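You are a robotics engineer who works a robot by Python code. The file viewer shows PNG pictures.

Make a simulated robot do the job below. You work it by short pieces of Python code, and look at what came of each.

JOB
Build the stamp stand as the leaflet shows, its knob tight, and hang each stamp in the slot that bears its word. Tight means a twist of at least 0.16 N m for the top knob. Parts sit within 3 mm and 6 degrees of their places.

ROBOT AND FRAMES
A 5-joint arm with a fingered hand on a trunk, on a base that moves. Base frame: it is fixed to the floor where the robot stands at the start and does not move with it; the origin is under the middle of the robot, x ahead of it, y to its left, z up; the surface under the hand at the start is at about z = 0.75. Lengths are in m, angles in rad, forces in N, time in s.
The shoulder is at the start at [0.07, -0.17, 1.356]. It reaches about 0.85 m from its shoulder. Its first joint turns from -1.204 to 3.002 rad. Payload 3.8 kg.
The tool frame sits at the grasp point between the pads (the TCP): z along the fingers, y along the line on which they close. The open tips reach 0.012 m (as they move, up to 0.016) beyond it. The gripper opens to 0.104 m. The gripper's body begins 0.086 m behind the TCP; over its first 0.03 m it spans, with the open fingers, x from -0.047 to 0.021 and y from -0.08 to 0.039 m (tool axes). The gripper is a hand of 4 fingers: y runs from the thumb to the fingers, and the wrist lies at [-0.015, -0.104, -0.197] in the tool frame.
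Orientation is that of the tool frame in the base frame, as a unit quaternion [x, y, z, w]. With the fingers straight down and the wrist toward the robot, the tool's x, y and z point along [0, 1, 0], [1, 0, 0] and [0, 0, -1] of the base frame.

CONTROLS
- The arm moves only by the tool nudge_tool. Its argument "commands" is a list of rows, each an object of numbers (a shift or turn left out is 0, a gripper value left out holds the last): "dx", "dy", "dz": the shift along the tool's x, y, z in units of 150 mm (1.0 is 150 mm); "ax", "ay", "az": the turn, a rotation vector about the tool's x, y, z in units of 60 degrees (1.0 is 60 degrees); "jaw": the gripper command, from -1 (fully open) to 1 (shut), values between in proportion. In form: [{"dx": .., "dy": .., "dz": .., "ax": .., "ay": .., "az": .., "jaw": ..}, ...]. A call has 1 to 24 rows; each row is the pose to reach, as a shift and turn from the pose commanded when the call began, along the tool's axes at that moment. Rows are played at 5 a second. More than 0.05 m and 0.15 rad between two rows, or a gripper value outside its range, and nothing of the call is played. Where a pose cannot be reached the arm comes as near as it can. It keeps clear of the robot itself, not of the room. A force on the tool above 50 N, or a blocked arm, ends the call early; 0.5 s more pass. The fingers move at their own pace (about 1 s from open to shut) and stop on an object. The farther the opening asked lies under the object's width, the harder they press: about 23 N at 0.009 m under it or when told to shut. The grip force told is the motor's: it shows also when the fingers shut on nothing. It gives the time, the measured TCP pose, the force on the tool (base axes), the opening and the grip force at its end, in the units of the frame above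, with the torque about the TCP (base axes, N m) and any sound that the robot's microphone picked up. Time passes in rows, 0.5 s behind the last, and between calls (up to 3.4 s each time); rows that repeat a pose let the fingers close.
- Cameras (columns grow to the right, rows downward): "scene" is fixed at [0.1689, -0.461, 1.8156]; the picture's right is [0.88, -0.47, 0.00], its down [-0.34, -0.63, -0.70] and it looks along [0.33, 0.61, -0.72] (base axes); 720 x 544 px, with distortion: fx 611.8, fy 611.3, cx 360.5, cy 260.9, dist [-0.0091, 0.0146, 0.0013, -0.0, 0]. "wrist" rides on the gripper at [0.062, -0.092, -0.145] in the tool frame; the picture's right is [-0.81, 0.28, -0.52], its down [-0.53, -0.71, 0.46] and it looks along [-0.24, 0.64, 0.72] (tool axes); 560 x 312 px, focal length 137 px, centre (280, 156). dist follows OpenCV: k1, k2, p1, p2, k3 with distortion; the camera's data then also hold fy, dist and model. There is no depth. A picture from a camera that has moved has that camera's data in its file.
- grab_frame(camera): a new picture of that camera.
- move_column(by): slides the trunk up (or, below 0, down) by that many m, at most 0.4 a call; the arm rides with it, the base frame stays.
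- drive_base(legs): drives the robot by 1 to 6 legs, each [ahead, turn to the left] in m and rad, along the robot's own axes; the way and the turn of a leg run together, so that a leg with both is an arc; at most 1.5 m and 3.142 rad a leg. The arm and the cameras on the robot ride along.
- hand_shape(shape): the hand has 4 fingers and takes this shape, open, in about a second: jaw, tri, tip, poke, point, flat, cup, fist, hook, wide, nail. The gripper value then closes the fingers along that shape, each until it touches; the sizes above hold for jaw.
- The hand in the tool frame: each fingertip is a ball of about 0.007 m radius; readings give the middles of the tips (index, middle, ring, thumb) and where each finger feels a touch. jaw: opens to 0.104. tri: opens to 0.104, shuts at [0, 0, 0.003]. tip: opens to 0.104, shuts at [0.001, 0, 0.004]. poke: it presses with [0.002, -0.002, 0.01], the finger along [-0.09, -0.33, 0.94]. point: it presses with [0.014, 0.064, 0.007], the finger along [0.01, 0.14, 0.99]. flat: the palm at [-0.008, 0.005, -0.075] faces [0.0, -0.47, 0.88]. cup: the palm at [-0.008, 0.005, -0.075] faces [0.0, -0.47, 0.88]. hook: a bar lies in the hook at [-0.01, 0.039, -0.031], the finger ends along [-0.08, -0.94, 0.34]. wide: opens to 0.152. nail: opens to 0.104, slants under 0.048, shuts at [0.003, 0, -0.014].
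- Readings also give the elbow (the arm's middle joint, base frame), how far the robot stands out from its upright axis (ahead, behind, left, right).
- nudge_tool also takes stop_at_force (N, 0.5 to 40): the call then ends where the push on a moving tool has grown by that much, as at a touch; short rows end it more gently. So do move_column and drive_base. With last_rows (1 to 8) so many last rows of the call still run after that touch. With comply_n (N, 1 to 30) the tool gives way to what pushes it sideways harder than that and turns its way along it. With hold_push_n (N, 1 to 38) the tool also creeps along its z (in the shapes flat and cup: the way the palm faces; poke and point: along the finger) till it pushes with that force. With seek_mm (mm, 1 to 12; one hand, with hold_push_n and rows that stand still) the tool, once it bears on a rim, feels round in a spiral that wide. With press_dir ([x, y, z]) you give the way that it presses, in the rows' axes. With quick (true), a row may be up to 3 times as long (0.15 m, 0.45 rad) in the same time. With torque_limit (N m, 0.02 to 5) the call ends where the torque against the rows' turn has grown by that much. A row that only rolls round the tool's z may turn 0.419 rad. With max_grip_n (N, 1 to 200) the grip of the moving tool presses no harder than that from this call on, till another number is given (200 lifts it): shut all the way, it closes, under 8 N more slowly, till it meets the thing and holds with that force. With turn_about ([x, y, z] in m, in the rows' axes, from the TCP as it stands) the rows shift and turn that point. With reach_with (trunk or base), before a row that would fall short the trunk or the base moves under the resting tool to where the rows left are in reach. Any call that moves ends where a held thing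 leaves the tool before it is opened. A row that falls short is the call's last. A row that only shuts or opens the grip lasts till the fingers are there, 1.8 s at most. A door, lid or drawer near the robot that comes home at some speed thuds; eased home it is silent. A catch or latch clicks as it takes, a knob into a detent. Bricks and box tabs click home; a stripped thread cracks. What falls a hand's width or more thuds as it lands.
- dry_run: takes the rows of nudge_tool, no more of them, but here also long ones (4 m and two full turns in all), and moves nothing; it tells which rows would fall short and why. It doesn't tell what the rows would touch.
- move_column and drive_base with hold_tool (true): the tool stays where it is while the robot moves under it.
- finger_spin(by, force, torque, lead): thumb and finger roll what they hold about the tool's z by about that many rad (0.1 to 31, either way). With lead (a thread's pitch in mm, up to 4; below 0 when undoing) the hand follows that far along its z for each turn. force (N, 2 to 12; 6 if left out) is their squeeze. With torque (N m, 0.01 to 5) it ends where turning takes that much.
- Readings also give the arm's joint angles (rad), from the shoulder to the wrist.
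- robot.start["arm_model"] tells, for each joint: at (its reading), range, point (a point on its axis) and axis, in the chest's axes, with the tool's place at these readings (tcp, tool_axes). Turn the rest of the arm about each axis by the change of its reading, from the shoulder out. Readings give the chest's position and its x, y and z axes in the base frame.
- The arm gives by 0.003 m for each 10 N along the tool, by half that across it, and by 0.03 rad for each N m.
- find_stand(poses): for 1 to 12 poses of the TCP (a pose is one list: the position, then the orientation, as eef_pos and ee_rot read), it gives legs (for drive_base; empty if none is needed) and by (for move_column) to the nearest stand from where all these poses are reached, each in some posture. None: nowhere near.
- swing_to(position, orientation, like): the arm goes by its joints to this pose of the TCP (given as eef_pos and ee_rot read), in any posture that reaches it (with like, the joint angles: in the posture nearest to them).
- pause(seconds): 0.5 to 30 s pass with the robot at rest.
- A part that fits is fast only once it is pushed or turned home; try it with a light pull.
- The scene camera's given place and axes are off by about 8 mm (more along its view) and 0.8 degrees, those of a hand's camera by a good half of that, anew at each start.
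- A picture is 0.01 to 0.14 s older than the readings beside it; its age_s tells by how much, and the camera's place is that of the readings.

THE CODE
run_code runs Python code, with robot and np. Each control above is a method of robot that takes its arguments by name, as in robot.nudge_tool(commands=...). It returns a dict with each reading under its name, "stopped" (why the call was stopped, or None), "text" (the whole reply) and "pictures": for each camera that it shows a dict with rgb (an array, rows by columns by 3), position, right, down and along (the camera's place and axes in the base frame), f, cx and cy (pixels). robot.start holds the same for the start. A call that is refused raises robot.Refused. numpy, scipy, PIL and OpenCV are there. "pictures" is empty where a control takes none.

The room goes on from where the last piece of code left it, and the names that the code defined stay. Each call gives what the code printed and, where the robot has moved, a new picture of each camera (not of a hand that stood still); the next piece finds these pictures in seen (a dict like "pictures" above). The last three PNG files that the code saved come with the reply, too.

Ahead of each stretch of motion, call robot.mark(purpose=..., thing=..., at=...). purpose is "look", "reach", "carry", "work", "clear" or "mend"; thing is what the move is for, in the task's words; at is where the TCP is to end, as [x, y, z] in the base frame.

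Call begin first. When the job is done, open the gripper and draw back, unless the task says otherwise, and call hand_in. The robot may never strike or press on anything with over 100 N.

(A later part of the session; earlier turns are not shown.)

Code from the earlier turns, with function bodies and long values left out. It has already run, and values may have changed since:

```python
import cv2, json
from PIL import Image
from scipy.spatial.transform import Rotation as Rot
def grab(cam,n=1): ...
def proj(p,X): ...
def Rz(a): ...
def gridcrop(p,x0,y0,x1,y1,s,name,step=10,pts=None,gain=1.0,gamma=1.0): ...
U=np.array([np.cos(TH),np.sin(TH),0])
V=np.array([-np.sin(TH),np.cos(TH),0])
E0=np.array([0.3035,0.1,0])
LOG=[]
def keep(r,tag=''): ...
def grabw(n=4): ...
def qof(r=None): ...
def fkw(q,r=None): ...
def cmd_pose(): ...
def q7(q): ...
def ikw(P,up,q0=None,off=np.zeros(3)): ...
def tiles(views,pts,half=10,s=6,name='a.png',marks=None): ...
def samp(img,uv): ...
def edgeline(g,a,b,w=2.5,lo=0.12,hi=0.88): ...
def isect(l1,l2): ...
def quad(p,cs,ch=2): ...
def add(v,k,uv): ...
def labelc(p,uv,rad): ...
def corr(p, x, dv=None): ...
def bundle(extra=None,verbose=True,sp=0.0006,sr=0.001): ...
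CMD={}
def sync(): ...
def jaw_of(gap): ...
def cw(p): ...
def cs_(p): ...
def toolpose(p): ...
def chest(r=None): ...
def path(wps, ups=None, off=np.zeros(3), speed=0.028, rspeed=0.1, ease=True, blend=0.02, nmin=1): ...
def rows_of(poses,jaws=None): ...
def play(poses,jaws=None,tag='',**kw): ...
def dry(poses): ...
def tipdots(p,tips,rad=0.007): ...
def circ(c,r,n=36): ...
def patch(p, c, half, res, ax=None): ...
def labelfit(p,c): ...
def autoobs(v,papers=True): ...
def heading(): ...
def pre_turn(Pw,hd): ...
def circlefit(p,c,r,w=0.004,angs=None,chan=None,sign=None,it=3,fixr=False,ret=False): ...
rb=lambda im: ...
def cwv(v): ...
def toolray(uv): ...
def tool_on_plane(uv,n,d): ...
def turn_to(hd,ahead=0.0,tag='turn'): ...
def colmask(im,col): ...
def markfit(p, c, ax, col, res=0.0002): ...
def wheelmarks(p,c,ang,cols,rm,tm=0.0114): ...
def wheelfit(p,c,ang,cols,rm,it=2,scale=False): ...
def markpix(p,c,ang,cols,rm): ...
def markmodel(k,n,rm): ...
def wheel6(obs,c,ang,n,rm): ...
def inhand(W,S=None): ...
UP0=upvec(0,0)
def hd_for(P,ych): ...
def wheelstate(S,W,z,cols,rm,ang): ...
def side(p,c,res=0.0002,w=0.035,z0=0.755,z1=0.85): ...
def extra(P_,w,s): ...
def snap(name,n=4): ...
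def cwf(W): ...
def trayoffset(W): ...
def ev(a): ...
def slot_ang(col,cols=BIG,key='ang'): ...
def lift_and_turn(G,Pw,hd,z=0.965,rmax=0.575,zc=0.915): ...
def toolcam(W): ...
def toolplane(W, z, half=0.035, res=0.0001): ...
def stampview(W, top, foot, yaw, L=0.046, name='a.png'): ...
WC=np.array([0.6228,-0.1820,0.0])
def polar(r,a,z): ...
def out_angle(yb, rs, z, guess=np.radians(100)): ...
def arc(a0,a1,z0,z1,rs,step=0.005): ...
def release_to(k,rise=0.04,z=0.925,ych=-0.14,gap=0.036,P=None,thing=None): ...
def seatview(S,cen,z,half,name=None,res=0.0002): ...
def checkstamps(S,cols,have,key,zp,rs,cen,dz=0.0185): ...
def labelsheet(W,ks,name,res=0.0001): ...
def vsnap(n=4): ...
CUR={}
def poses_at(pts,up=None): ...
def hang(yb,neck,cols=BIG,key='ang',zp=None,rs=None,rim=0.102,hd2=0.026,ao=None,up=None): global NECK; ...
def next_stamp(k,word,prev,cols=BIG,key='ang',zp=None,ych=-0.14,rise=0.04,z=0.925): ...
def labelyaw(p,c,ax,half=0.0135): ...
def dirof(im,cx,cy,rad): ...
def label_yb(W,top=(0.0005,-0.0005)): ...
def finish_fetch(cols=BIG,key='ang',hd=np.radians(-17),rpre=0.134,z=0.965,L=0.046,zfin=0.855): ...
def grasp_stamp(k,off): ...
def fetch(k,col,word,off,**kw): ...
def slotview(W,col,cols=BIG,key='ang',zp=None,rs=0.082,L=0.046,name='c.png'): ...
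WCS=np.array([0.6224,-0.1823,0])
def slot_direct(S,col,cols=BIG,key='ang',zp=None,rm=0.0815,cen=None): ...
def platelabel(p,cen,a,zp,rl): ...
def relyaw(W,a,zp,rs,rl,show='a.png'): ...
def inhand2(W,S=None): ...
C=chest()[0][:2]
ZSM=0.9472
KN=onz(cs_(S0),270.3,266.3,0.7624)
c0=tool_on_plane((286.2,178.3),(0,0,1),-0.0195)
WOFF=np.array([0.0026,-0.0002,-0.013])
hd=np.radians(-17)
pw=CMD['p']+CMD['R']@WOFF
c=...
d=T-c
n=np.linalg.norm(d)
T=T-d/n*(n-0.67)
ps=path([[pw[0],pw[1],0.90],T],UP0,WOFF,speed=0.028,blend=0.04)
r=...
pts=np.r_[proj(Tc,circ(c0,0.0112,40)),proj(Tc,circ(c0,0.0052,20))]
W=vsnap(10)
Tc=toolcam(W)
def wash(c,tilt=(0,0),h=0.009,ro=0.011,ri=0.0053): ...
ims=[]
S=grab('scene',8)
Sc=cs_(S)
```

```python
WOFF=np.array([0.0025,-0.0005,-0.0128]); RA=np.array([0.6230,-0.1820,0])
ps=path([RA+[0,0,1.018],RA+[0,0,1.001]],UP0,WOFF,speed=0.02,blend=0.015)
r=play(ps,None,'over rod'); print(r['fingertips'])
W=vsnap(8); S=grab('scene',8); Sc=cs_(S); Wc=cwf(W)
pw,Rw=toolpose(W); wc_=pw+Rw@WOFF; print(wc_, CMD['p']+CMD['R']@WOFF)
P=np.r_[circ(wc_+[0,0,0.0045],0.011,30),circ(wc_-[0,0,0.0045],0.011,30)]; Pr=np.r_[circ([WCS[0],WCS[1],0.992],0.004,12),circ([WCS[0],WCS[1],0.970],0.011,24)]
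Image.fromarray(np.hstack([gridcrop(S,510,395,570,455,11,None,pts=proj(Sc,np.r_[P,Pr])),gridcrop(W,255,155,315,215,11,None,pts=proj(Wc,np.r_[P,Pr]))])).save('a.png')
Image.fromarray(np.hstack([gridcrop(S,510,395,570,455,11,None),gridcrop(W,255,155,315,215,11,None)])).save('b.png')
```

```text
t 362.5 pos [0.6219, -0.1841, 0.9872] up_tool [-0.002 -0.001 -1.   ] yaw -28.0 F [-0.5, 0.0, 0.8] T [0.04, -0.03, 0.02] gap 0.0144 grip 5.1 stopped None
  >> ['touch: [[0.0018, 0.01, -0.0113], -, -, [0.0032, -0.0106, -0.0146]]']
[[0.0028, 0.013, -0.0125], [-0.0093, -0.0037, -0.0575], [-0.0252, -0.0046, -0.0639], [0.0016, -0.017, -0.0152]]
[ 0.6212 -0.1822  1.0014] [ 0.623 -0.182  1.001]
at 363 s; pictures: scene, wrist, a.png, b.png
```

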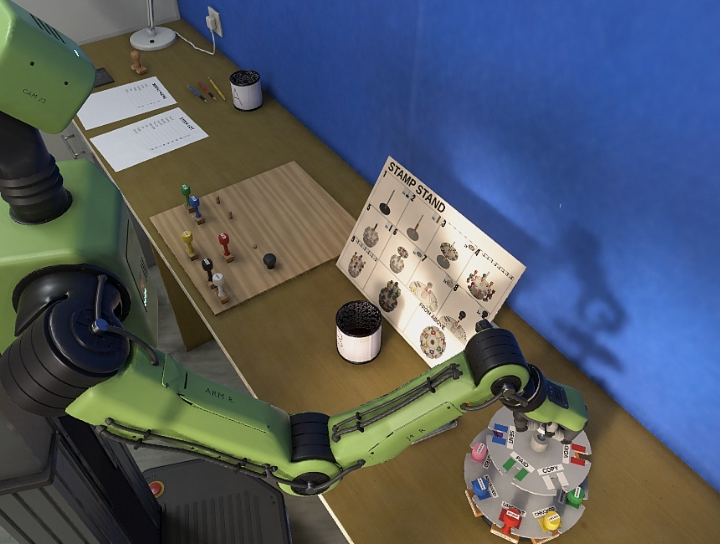

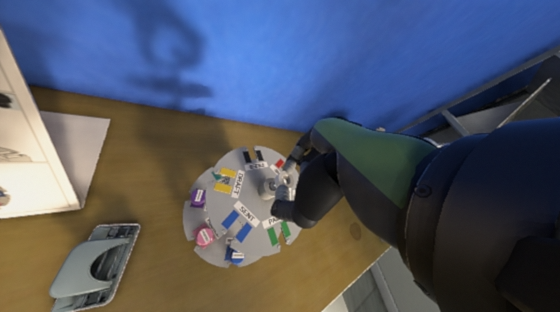

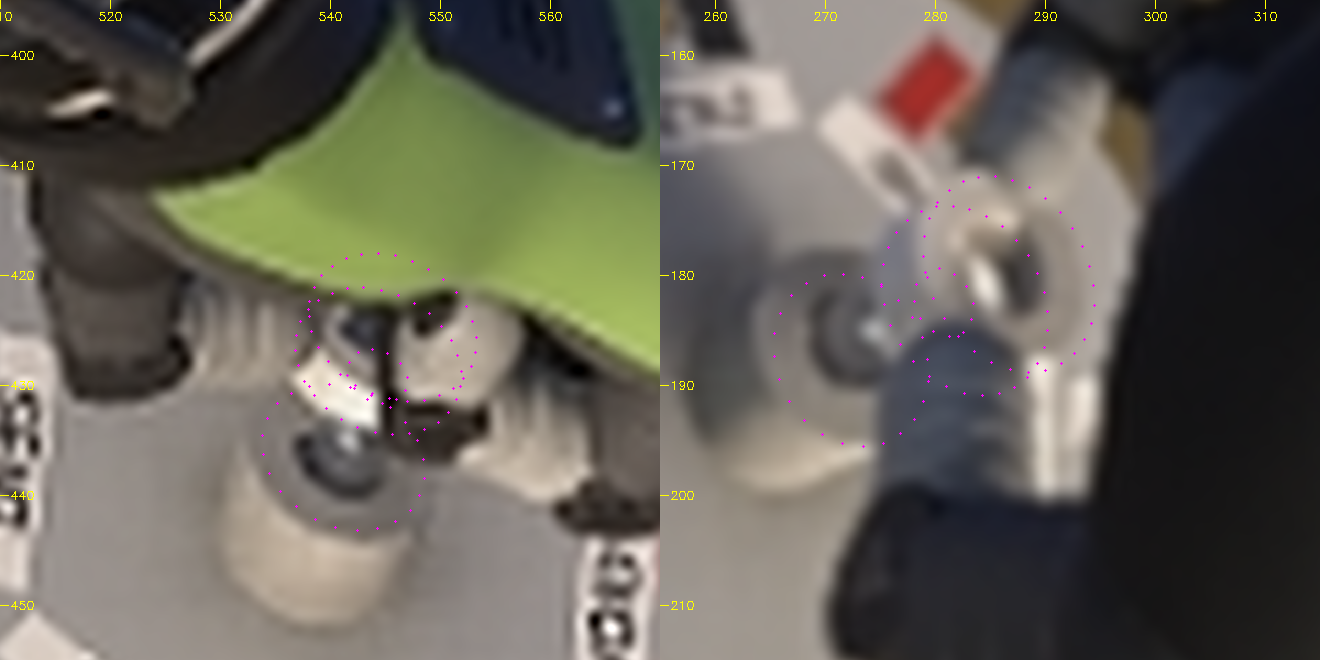

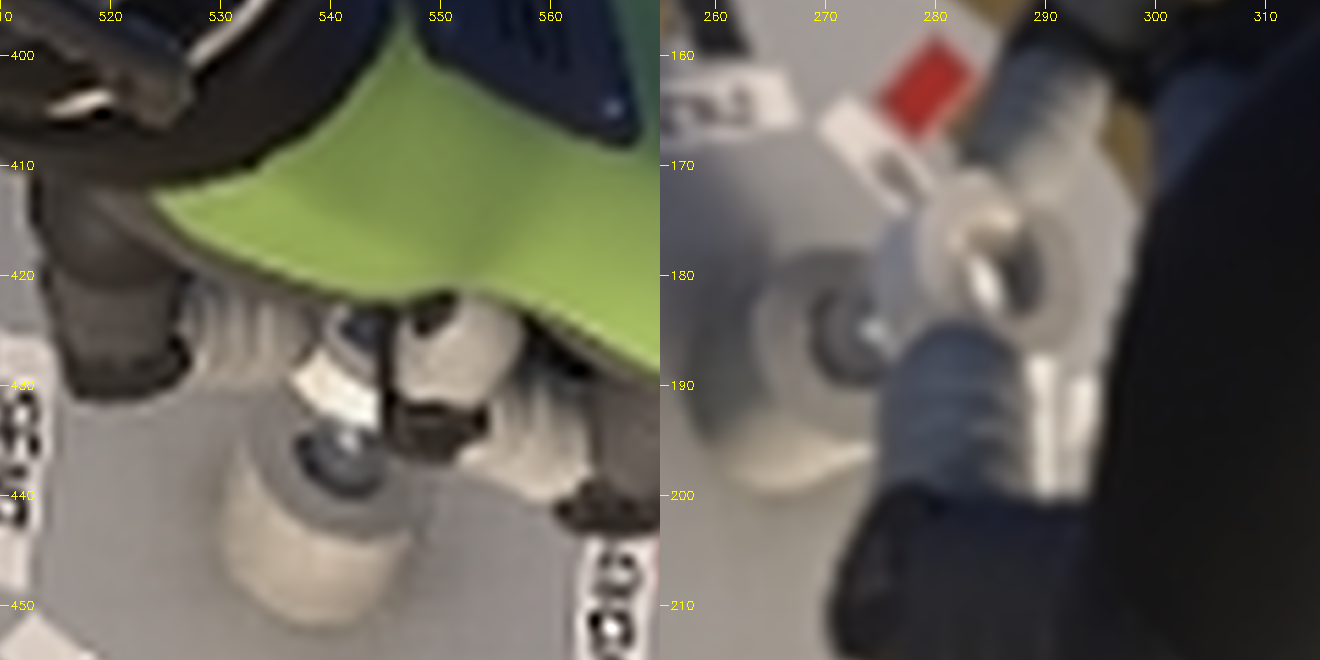

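```python
W=vsnap(16); Tc=toolcam(W); S=grab('scene',16); Sc=cs_(S)
def tpatch(Tc,z,c=(0.0025,-0.0005),half=0.025,n=600):
    xs=np.linspace(-half,half,n); X,Y=np.meshgrid(xs,xs)
    P=np.stack([c[0]-X,c[1]-Y,0*X+z],-1); uv=proj(Tc,P).astype(np.float32)
    im=cv2.remap(Tc['f32'].astype(np.float32),uv[...,0],uv[...,1],cv2.INTER_LANCZOS4)
    lo,hi=np.percentile(im,(3,97)); im=np.clip((im-lo)/(hi-lo)*255,0,255).astype(np.uint8)
    return np.ascontiguousarray(im)
def rings(im,rs,half=0.025):
    n=im.shape[0]; im=im.copy()
    for r_ in rs:
        for a in np.linspace(0,2*np.pi,36,endpoint=False): cv2.circle(im,(int(n/2+r_/half*n/2*np.cos(a)),int(n/2+r_/half*n/2*np.sin(a))),1,(255,0,255),-1)
    cv2.circle(im,(n//2,n//2),2,(255,0,0),-1); return im
zt=CMD['p'][2]
Image.fromarray(np.hstack([rings(tpatch(Tc,-0.0173),(0.0053,0.011)),rings(tpatch(Tc,zt-0.970),(0.0055,0.0115))])).save('a.png')
Image.fromarray(rings(tpatch(Tc,zt-ZSM,half=0.1,n=900),(0.0115,0.0544,0.08),half=0.1)).save('b.png')
```

```text
at 363 s; pictures: a.png, b.png
```

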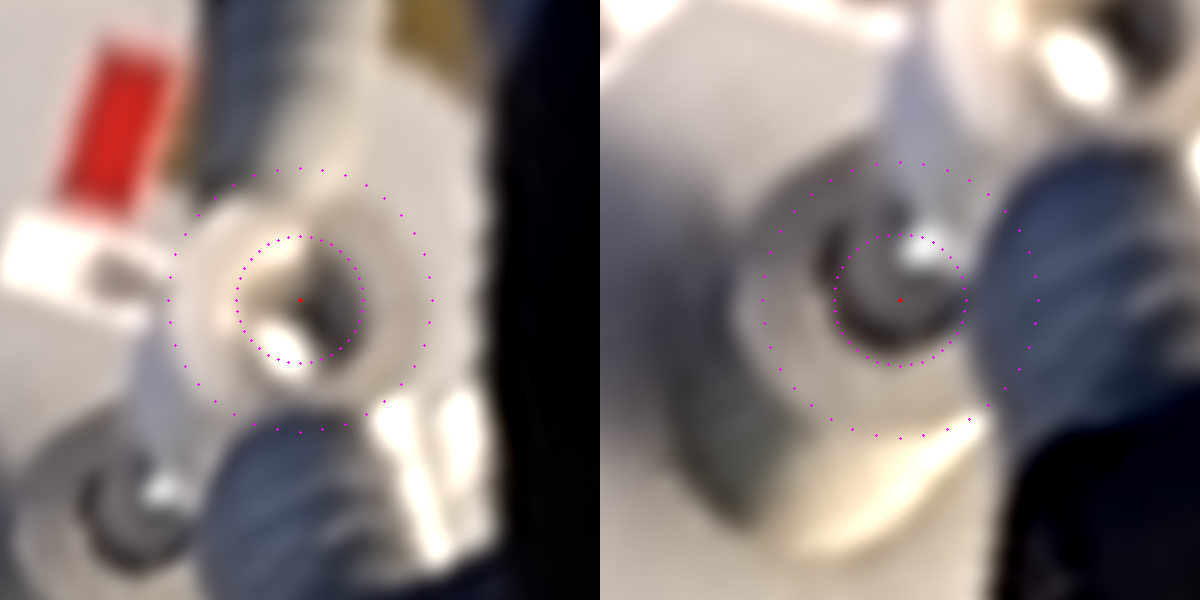

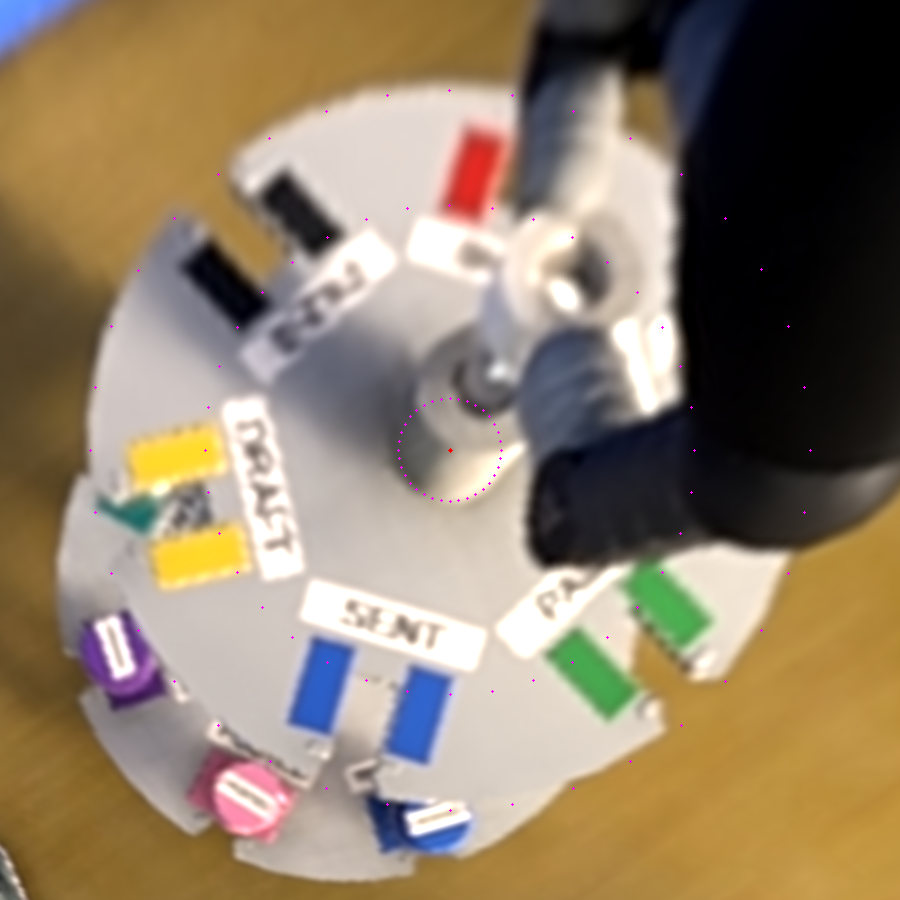

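```python
def poses_off(pts,off,up=None):
    q=qof(); out=[]
    for p in pts:
        q,ok,sv=ikw(np.array(p,float),UP0 if up is None else up,q,off); assert ok; out.append(fkw(q))
    return out
RA=np.array([0.6243,-0.1819,0])
ps=poses_off([RA+[0,0,z] for z in (0.9995,0.9965,0.9935,0.990,0.986,0.982,0.978,0.975,0.9725)],WOFF)
r=play(ps,None,'washer down',stop_at_force=2.0); print(r['fingertips'],CMD['p']+CMD['R']@WOFF)
W=vsnap(8); S=grab('scene',8)
Image.fromarray(np.hstack([gridcrop(S,510,400,570,460,11,None),gridcrop(W,255,155,315,215,11,None)])).save('b.png')
```

```text
t 364.5 pos [0.6233, -0.1846, 0.9705] up_tool [ 0.  0. -1.] yaw -28.0 F [1.5, 0.1, 1.2] T [-0.01, 0.04, 0.03] gap 0.0145 grip 5.0 stopped stopped in row 8: the force on the tool changed by as much as was asked; the commanded pose now lies on the row's line, as far along as the tool got
  >> ['touch: [[0.0018, 0.0095, -0.0124], -, -, [0.0029, -0.0113, -0.0148]]', "stopped in row 8: the force on the tool changed by as much as was asked; the commanded pose now lies on the row's line, as far along as the tool got"]
[[0.0028, 0.013, -0.0125], [-0.0093, -0.0037, -0.0575], [-0.0252, -0.0046, -0.0639], [0.0016, -0.017, -0.0152]] [ 0.6242 -0.1819  0.9828]
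at 365 s; pictures: scene, wrist, b.png
```

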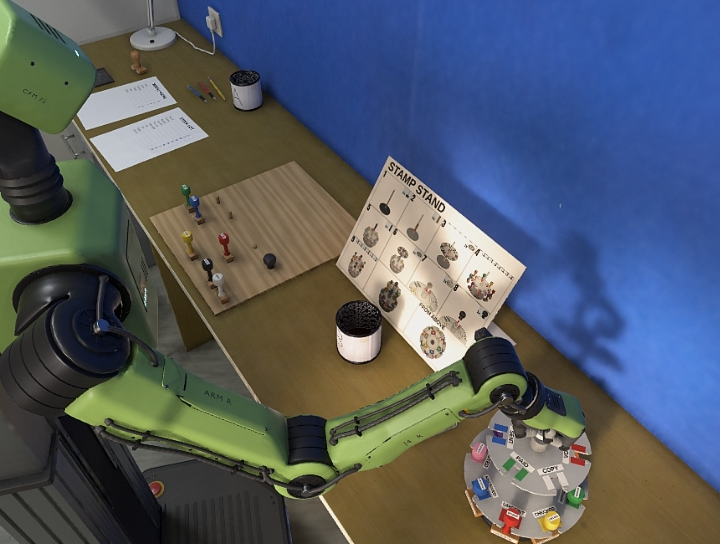

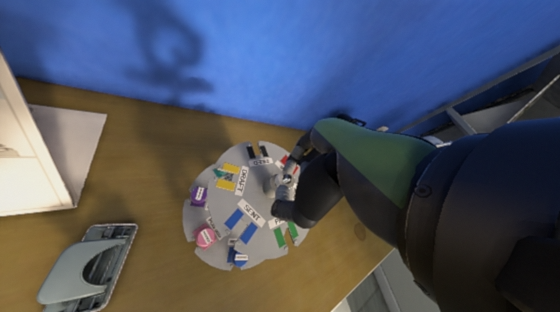

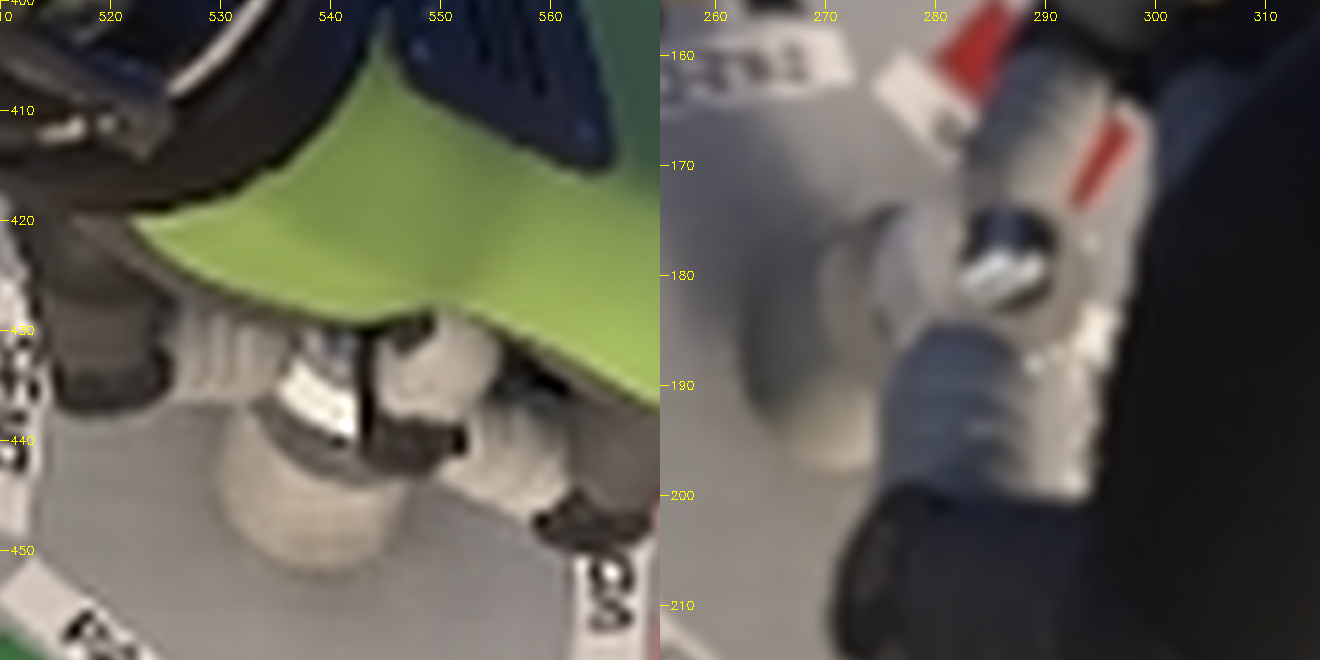

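```python
RA=np.array([0.6249,-0.1819,0])
ps=poses_off([RA+[0,0,z] for z in (0.9825,0.980,0.977,0.9745,0.9725)],WOFF)
r=play(ps,None,'washer down',stop_at_force=3.0); print(r['fingertips'],CMD['p']+CMD['R']@WOFF)
W=vsnap(8); S=grab('scene',8)
Image.fromarray(np.hstack([gridcrop(S,510,400,570,460,11,None),gridcrop(W,255,155,315,215,11,None)])).save('b.png')
```

```text
t 365.9 pos [0.6241, -0.1852, 0.961] up_tool [ 0.006  0.001 -1.   ] yaw -27.9 F [0.4, -1.7, 0.6] T [0.03, 0.02, 0.03] gap 0.0145 grip 4.7 stopped None
  >> ['touch: [[0.002, 0.009, -0.0102], -, -, [0.003, -0.0112, -0.0149]]']
[[0.0028, 0.013, -0.0125], [-0.0093, -0.0037, -0.0575], [-0.0252, -0.0046, -0.0639], [0.0016, -0.017, -0.0152]] [ 0.6249 -0.1819  0.9725]
at 366 s; pictures: scene, wrist, b.png
```

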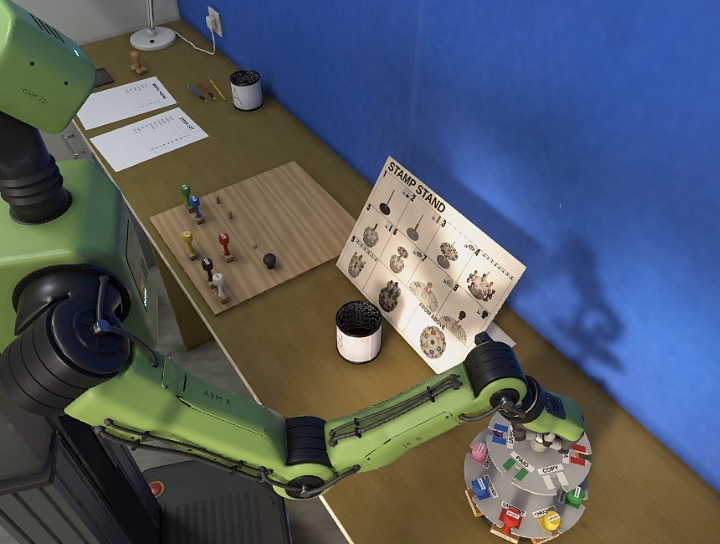

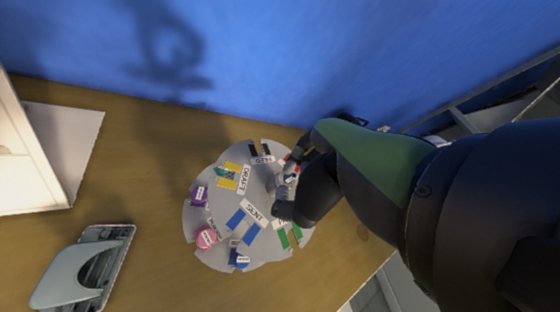

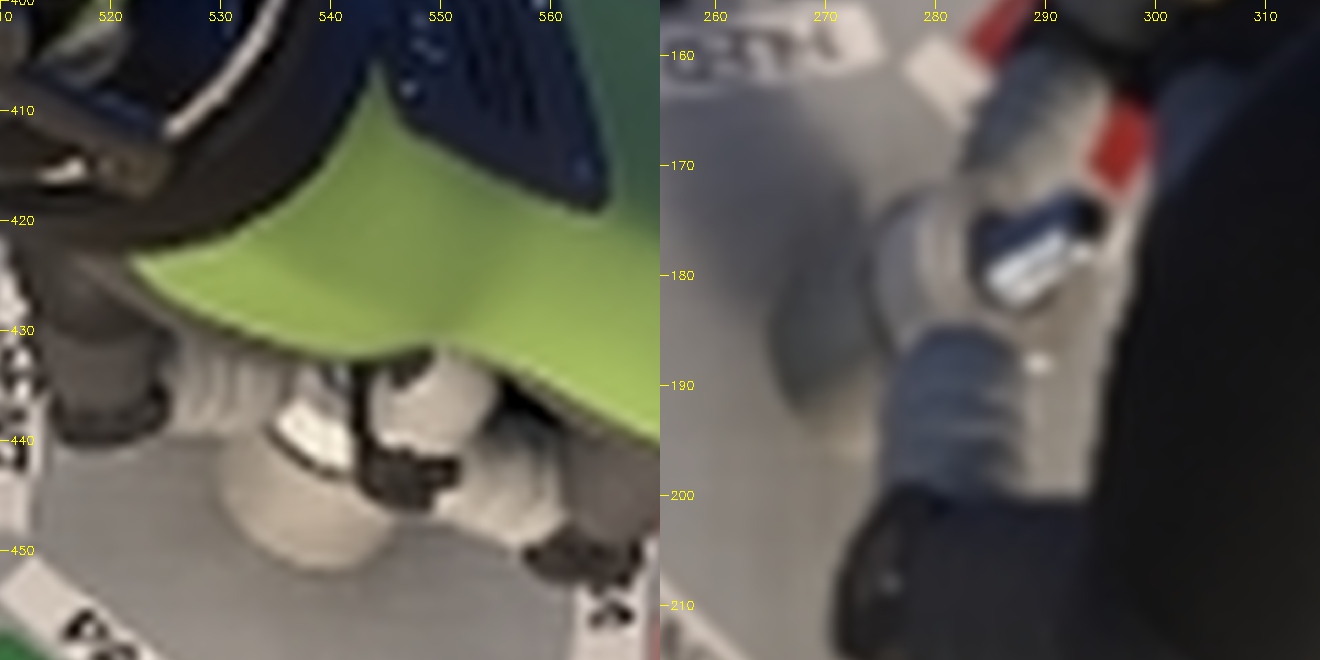

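```python
RODCMD=dict(hd=np.degrees(heading()),p=np.array([0.6249,-0.1823]))
hd=release_to(None,rise=0.055,z=0.985,ych=-0.14,gap=0.036,P=KN,thing='washer'); print(np.degrees(hd))
S=grab('scene',10); W=vsnap(6); Sc=cs_(S); CUR['Swash']=S
Pr=np.r_[circ([WCS[0],WCS[1],0.992],0.004,12),circ([WCS[0],WCS[1],0.970],0.0125,24),circ([WCS[0],WCS[1],0.979],0.011,24)]
Image.fromarray(np.hstack([gridcrop(S,515,410,565,460,13,None),gridcrop(S,515,410,565,460,13,None,pts=proj(Sc,Pr))])).save('b.png')
gridcrop(W,150,40,400,240,4,'a.png')
```

```text
t 370.4 pos [0.4962, -0.0568, 0.9859] up_tool [ 0.004 -0.002 -1.   ] yaw -11.6 F [0.4, 0.0, 0.6] T [0.0, 0.02, 0.01] gap 0.0362 grip 0.0 stopped None
54.302852946003036
at 370 s; pictures: scene, wrist, b.png, a.png
```

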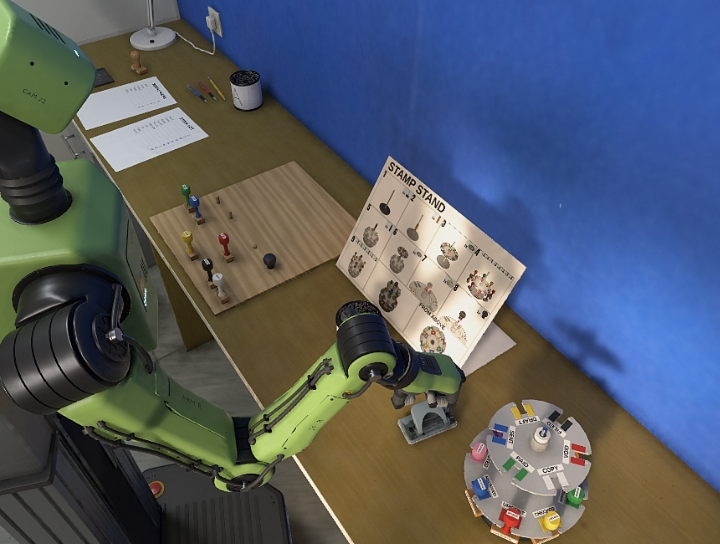

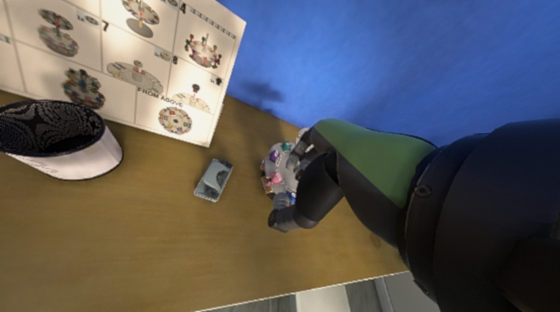

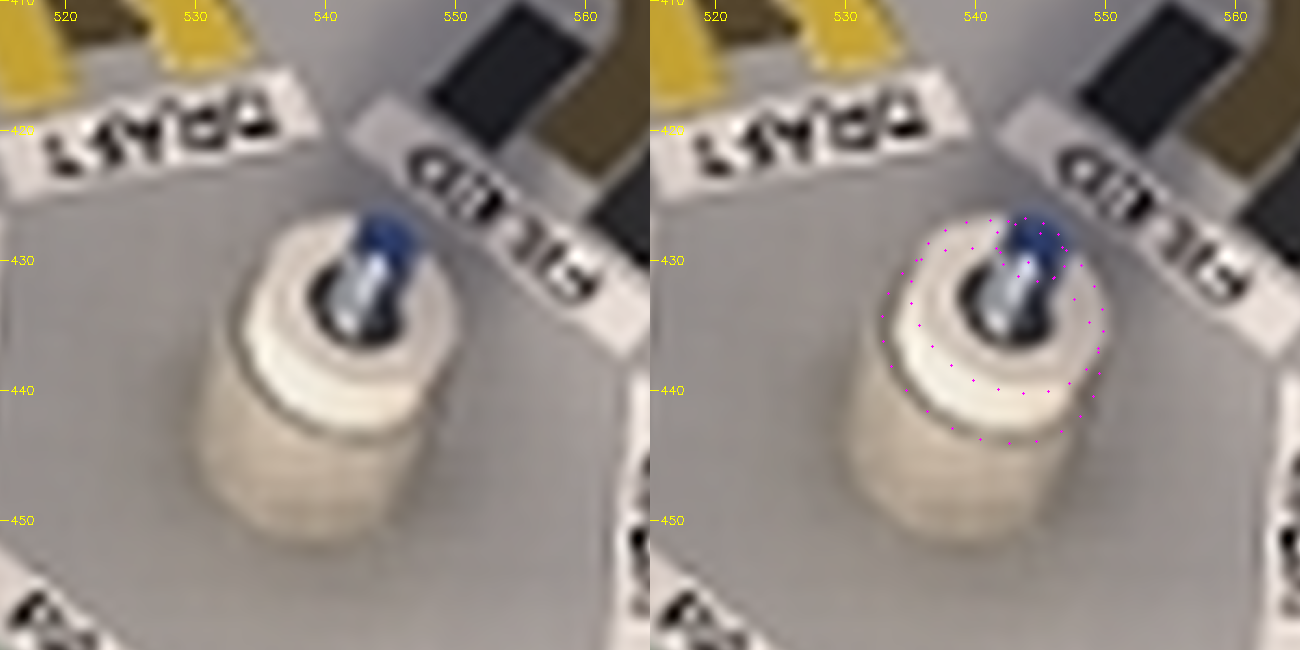

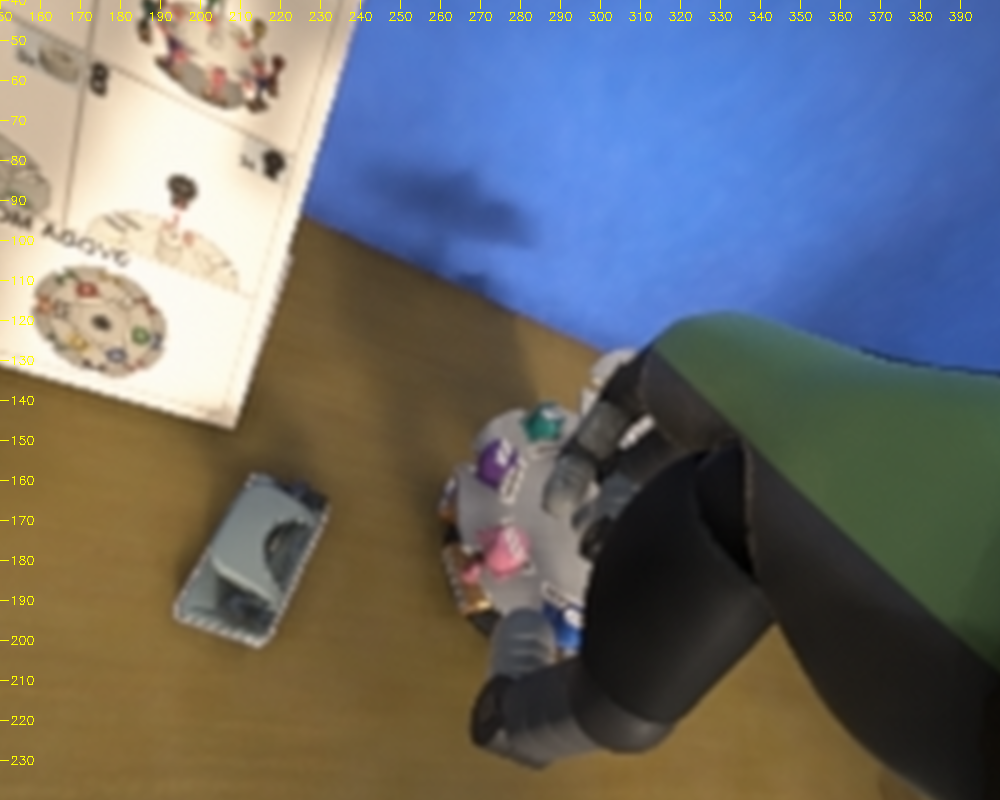

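```python
robot.mark(purpose='reach',thing='top knob',at=[float(KN[0]),float(KN[1]),0.789])
r=keep(robot.hand_shape(shape='tip'),'shape'); print(r['fingertips'],r['finger_gap'])
r=turn_to(hd)
W=vsnap(8); CUR['Wh']=W; off=trayoffset(W); print(off)
Wc=cwf(W); K=np.array([KN[0],KN[1],0]); 
P=np.r_[circ(K+[0,0,0.786],0.015,24),circ(K+[0,0,0.7624],0.008,12)]; uv=proj(Wc,K+[0,0,0.78]).ravel(); print(uv)
gridcrop(W,int(uv[0])-25,int(uv[1])-25,int(uv[0])+25,int(uv[1])+25,14,'a.png',pts=proj(Wc,P),gamma=0.6)
```

```text
[[0.0001, 0.056, 0.0034], [-0.0094, -0.0037, -0.0475], [-0.0247, -0.0068, -0.0551], [0.0013, -0.0577, 0.002]] 0.0966
t 374.9 pos [0.4639, 0.5262, 0.9858] up_tool [ 0.001  0.002 -1.   ] yaw 55.7 F [0.0, 0.6, 0.5] T [-0.02, 0.0, -0.01] gap 0.1 grip 0.1 stopped None
base [0.0415, 0.2086, 0.912] [0.0418, 0.2121, 1.2754] hd 52.01 gain 0.977
offsets [('yellowA', [0.9, -1.0]), ('black', [0.7, -0.2]), ('greenB', [1.2, -1.7]), ('blueB1', [1.1, -1.0]), ('redB2', [0.6, -0.4])]
[ 0.0009 -0.001   0.    ]
[229.5409 203.9986]
at 375 s; pictures: scene, wrist, a.png
```

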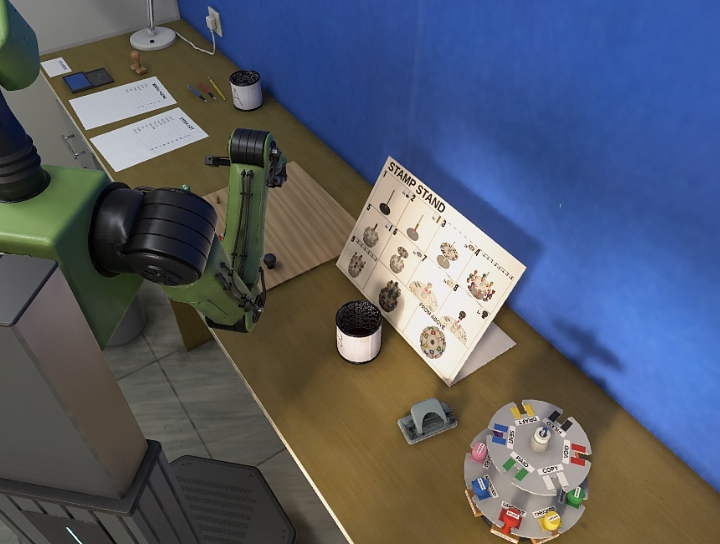

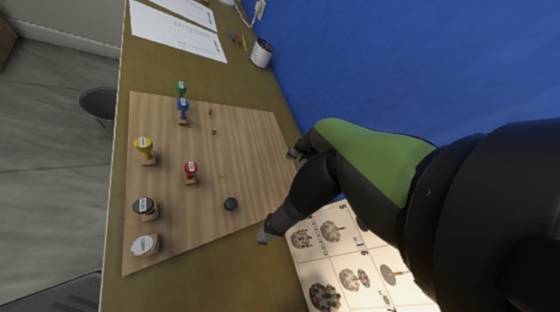

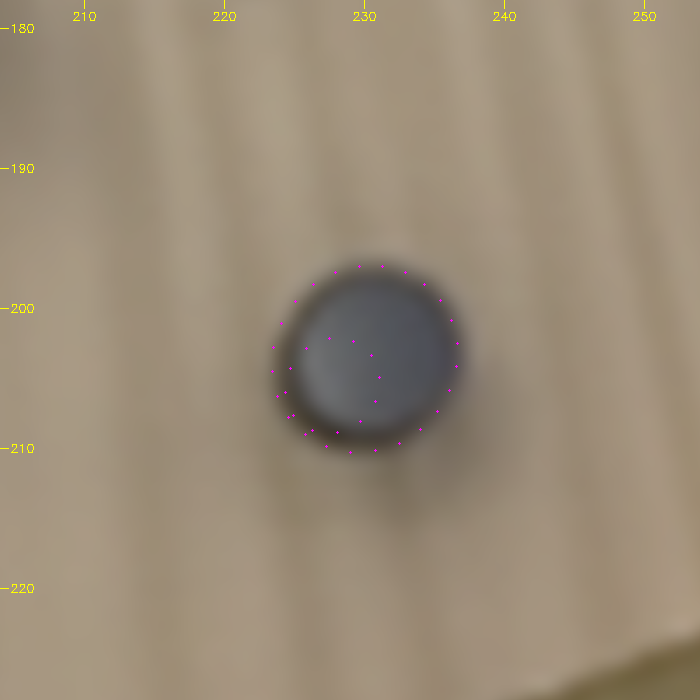

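```python
def sidepatch(p,c,half=0.028,n=560):
    d=np.array(c)-p['position']; h=np.array([-d[1],d[0],0]); h/=np.linalg.norm(h); t=np.linspace(-half,half,n)
    X=np.array(c)-t[None,:,None]*h-t[:,None,None]*np.array([0,0,1.]); uv=proj(p,X).astype(np.float32)
    im=cv2.remap(p['f32'].astype(np.float32),uv[...,0],uv[...,1],cv2.INTER_LANCZOS4); el=np.degrees(np.arctan2(-d[2],np.hypot(*d[:2])))
    return np.clip(255*(np.clip(im,0,255)/255)**0.6,0,255).astype(np.uint8),el
ims=[]
for p in (cwf(CUR['Ww']),cwf(CUR['Ww2']),cs_(CUR['Swash'])):
    im,el=sidepatch(p,K+[0,0,0.78]); print(el); im=np.ascontiguousarray(im)
    for z in (0.7624,0.770,0.780,0.790,0.800): 
        y=int((0.78+0.028-z)/0.056*560); cv2.line(im,(0,y),(20,y),(255,255,0),1); cv2.putText(im,'%.3f'%z,(22,y+4),0,0.4,(255,255,0),1)
    ims.append(im)
Image.fromarray(np.hstack(ims)).save('a.png')
S=CUR['Swash']; gridcrop(S,435,295,500,360,12,'b.png')
```

```text
46.461562199426574
52.25138275103588
44.84695256259489
at 375 s; pictures: a.png, b.png
```

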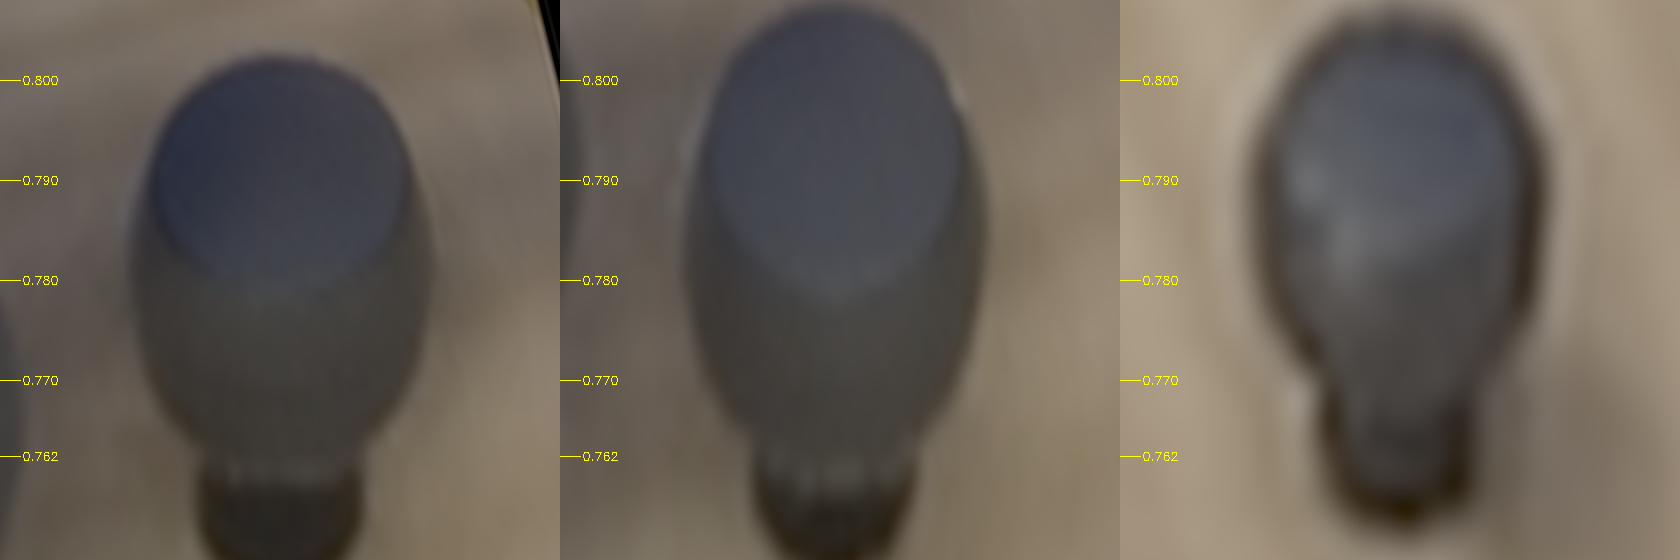

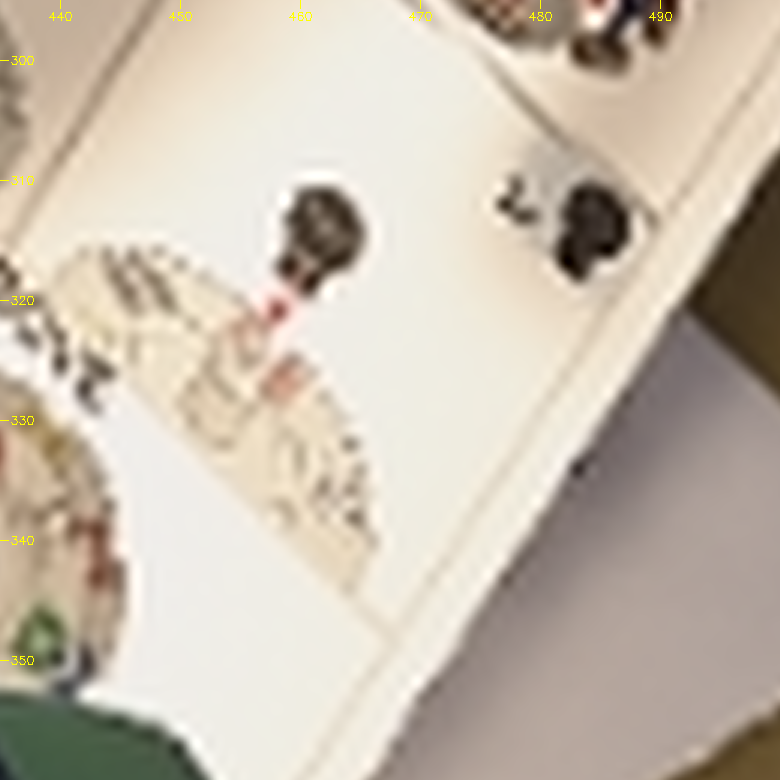

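```python
KOFF=np.array([0.0008,0.0,0.0037]); G=np.array([KN[0]+0.0004,KN[1]-0.0005,0.7845])
ps=path([G+[0,0,0.06],G],UP0,KOFF,speed=0.026,blend=0.03); n=len(ps); print(n)
jw=list(np.linspace(jaw_of(0.09),jaw_of(0.044),5))+[jaw_of(0.044)]*(n-5+1)
r=play(ps+[ps[-1]],jw,'to knob'); print(r['fingertips'])
W=vsnap(6); CUR['Wk']=W; Tc=toolcam(W); Wc=cwf(W)
P=np.r_[circ(KOFF,0.015,36),circ(KOFF-[0,0,0.008],0.0127,24)]
gridcrop(W,235,145,325,235,8,'a.png',pts=proj(Tc,P),gamma=0.6)
```

```text
9
t 377.0 pos [0.4526, 0.5416, 0.7883] up_tool [ 0.001 -0.002 -1.   ] yaw 57.7 F [0.0, -0.2, 0.5] T [-0.02, -0.02, -0.01] gap 0.0439 grip 0.1 stopped None
[[0.0, 0.0288, 0.0042], [-0.0094, -0.0037, -0.0475], [-0.0249, -0.0065, -0.0562], [-0.0001, -0.0298, 0.0025]]
at 377 s; pictures: scene, wrist, a.png
```

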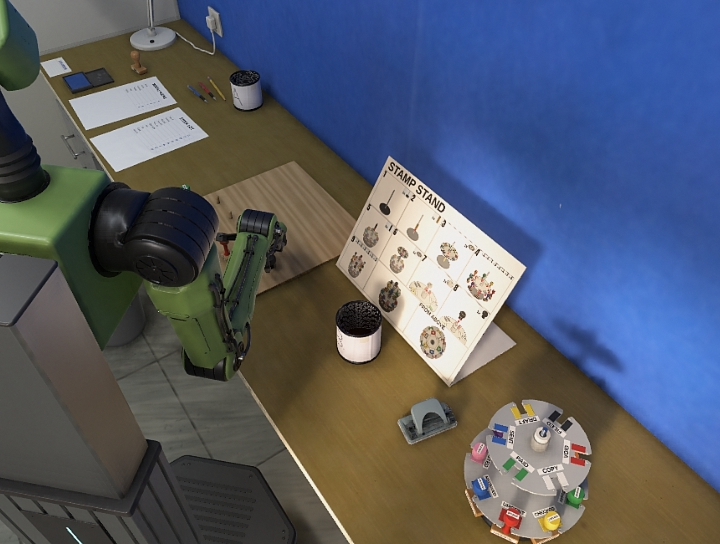

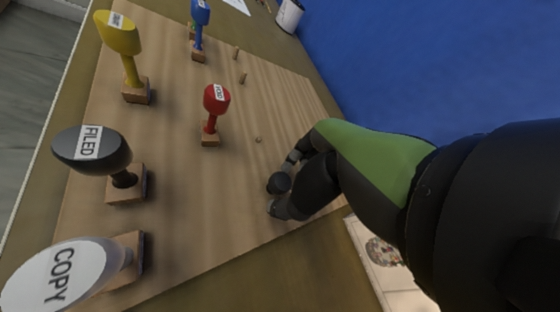

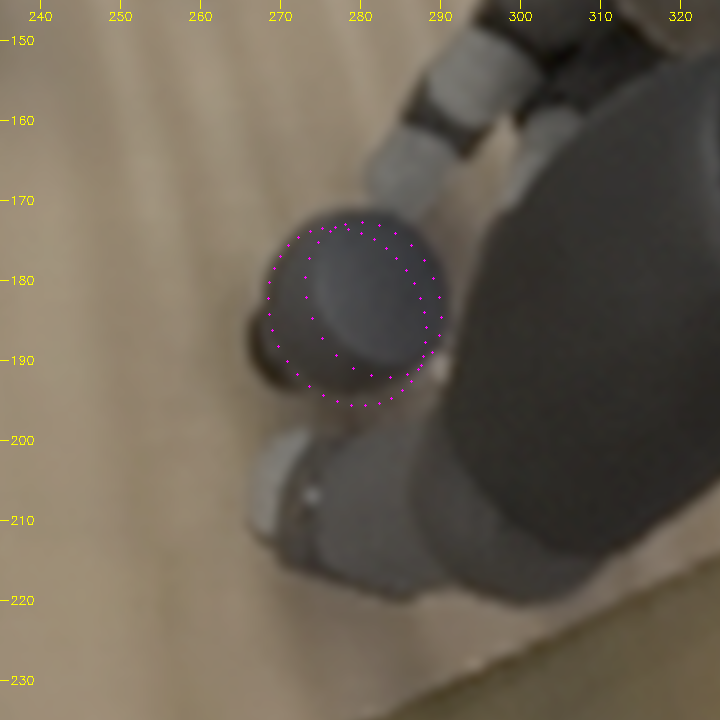

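```python
def silfit(Tc,prof,c,angs=None,tilt=(0,0)):
    # silhouette of a body of revolution: convex hull of projected circles
    Rr=Rot.from_rotvec([tilt[0],tilt[1],0]).as_matrix()
    P=np.concatenate([circ([0,0,z],r_,48) for z,r_ in prof])@Rr.T+c; uv=proj(Tc,P).astype(np.float32)
    return cv2.convexHull(uv).reshape(-1,2)
KPROF=[(-0.008,0.0128),(-0.004,0.0144),(0,0.015),(0.004,0.0144),(0.008,0.0125)]
ims=[]
for c_ in ([0.0003,0.0017,0.0037],[0.0012,0.0008,0.002]):
    c_=np.array(c_); H_=silfit(Tc,KPROF,c_)
    ims.append(gridcrop(W,258,163,302,207,15,None,pts=np.r_[H_,proj(Tc,circ(c_-[0,0,0.008],0.0128,30)),proj(Tc,circ(c_+[0,0,0.0221],0.008,30))],gamma=0.5))
Image.fromarray(np.hstack(ims)).save('a.png')
```

```text
at 377 s; pictures: a.png
```

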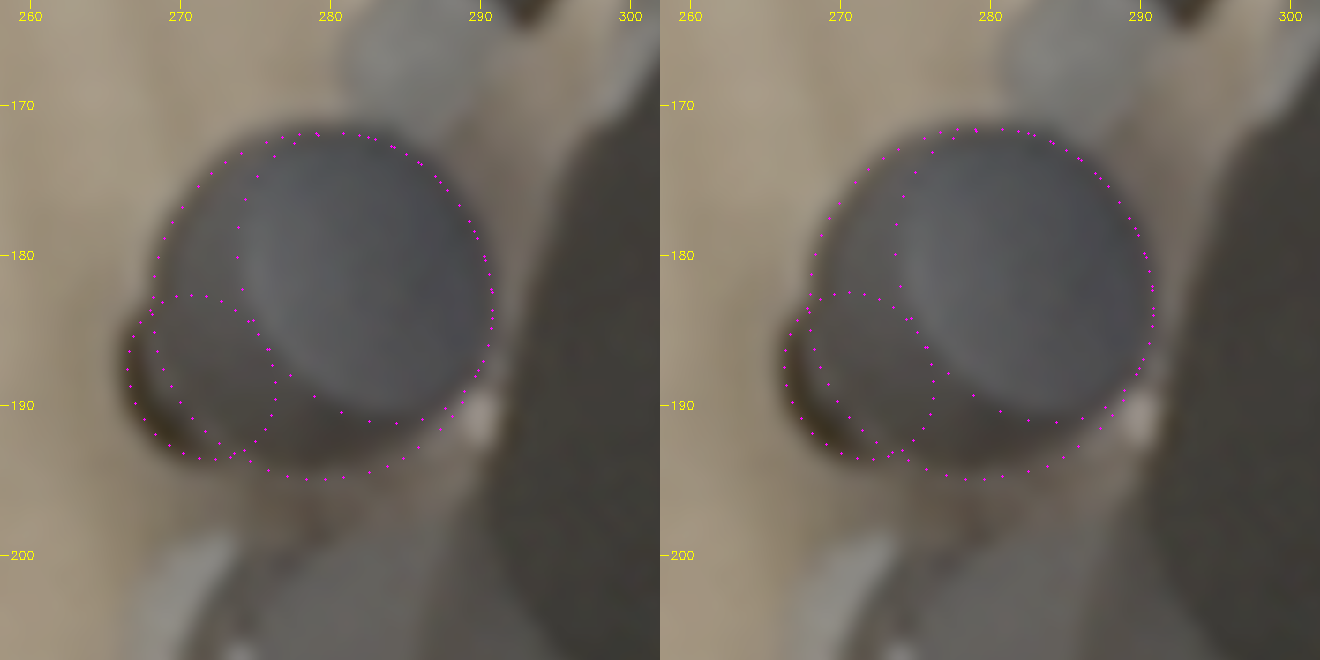

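```python
p1=CMD['p']+CMD['R']@np.array([0.0003,0.0019,0.0])
ps=poses_off([p1],np.zeros(3))
r=play(ps*4,[jaw_of(0.040),1,1,1],'shut knob',max_grip_n=8); print(r['fingertips'])
W=vsnap(6); CUR['Wk2']=W; Tc=toolcam(W)
def knobview(W,c_,tilt=(0,0),name='a.png',gamma=0.5):
    Tc=toolcam(W); c_=np.array(c_); Rr=Rot.from_rotvec([tilt[0],tilt[1],0]).as_matrix(); H_=silfit(Tc,KPROF,c_,tilt=tilt)
    P=np.r_[circ([0,0,-0.0085],0.0127,30),circ([0,0,0.0221],0.008,30)]@Rr.T+c_
    Image.fromarray(np.hstack([gridcrop(W,258,163,302,207,15,None,gamma=gamma),gridcrop(W,258,163,302,207,15,None,pts=np.r_[H_,proj(Tc,P)],gamma=gamma)])).save(name)
knobview(W,(0.0002,0,0.0035))
```

```text
t 379.1 pos [0.4548, 0.5435, 0.7872] up_tool [ 0.004 -0.001 -1.   ] yaw 57.7 F [0.3, 0.7, -0.1] T [-0.01, -0.01, 0.05] gap 0.0273 grip 8.6 stopped None
  >> ['mean force: [0.02, -0.01, -0.15]', 'touch: [[0.0008, 0.0164, 0.0027], -, -, [-0.0003, -0.015, 0.0018]]']
[[0.0012, 0.0196, 0.0033], [-0.0084, -0.0045, -0.0549], [-0.025, -0.0054, -0.0625], [-0.0005, -0.0212, 0.0035]]
at 379 s; pictures: scene, wrist, a.png
```

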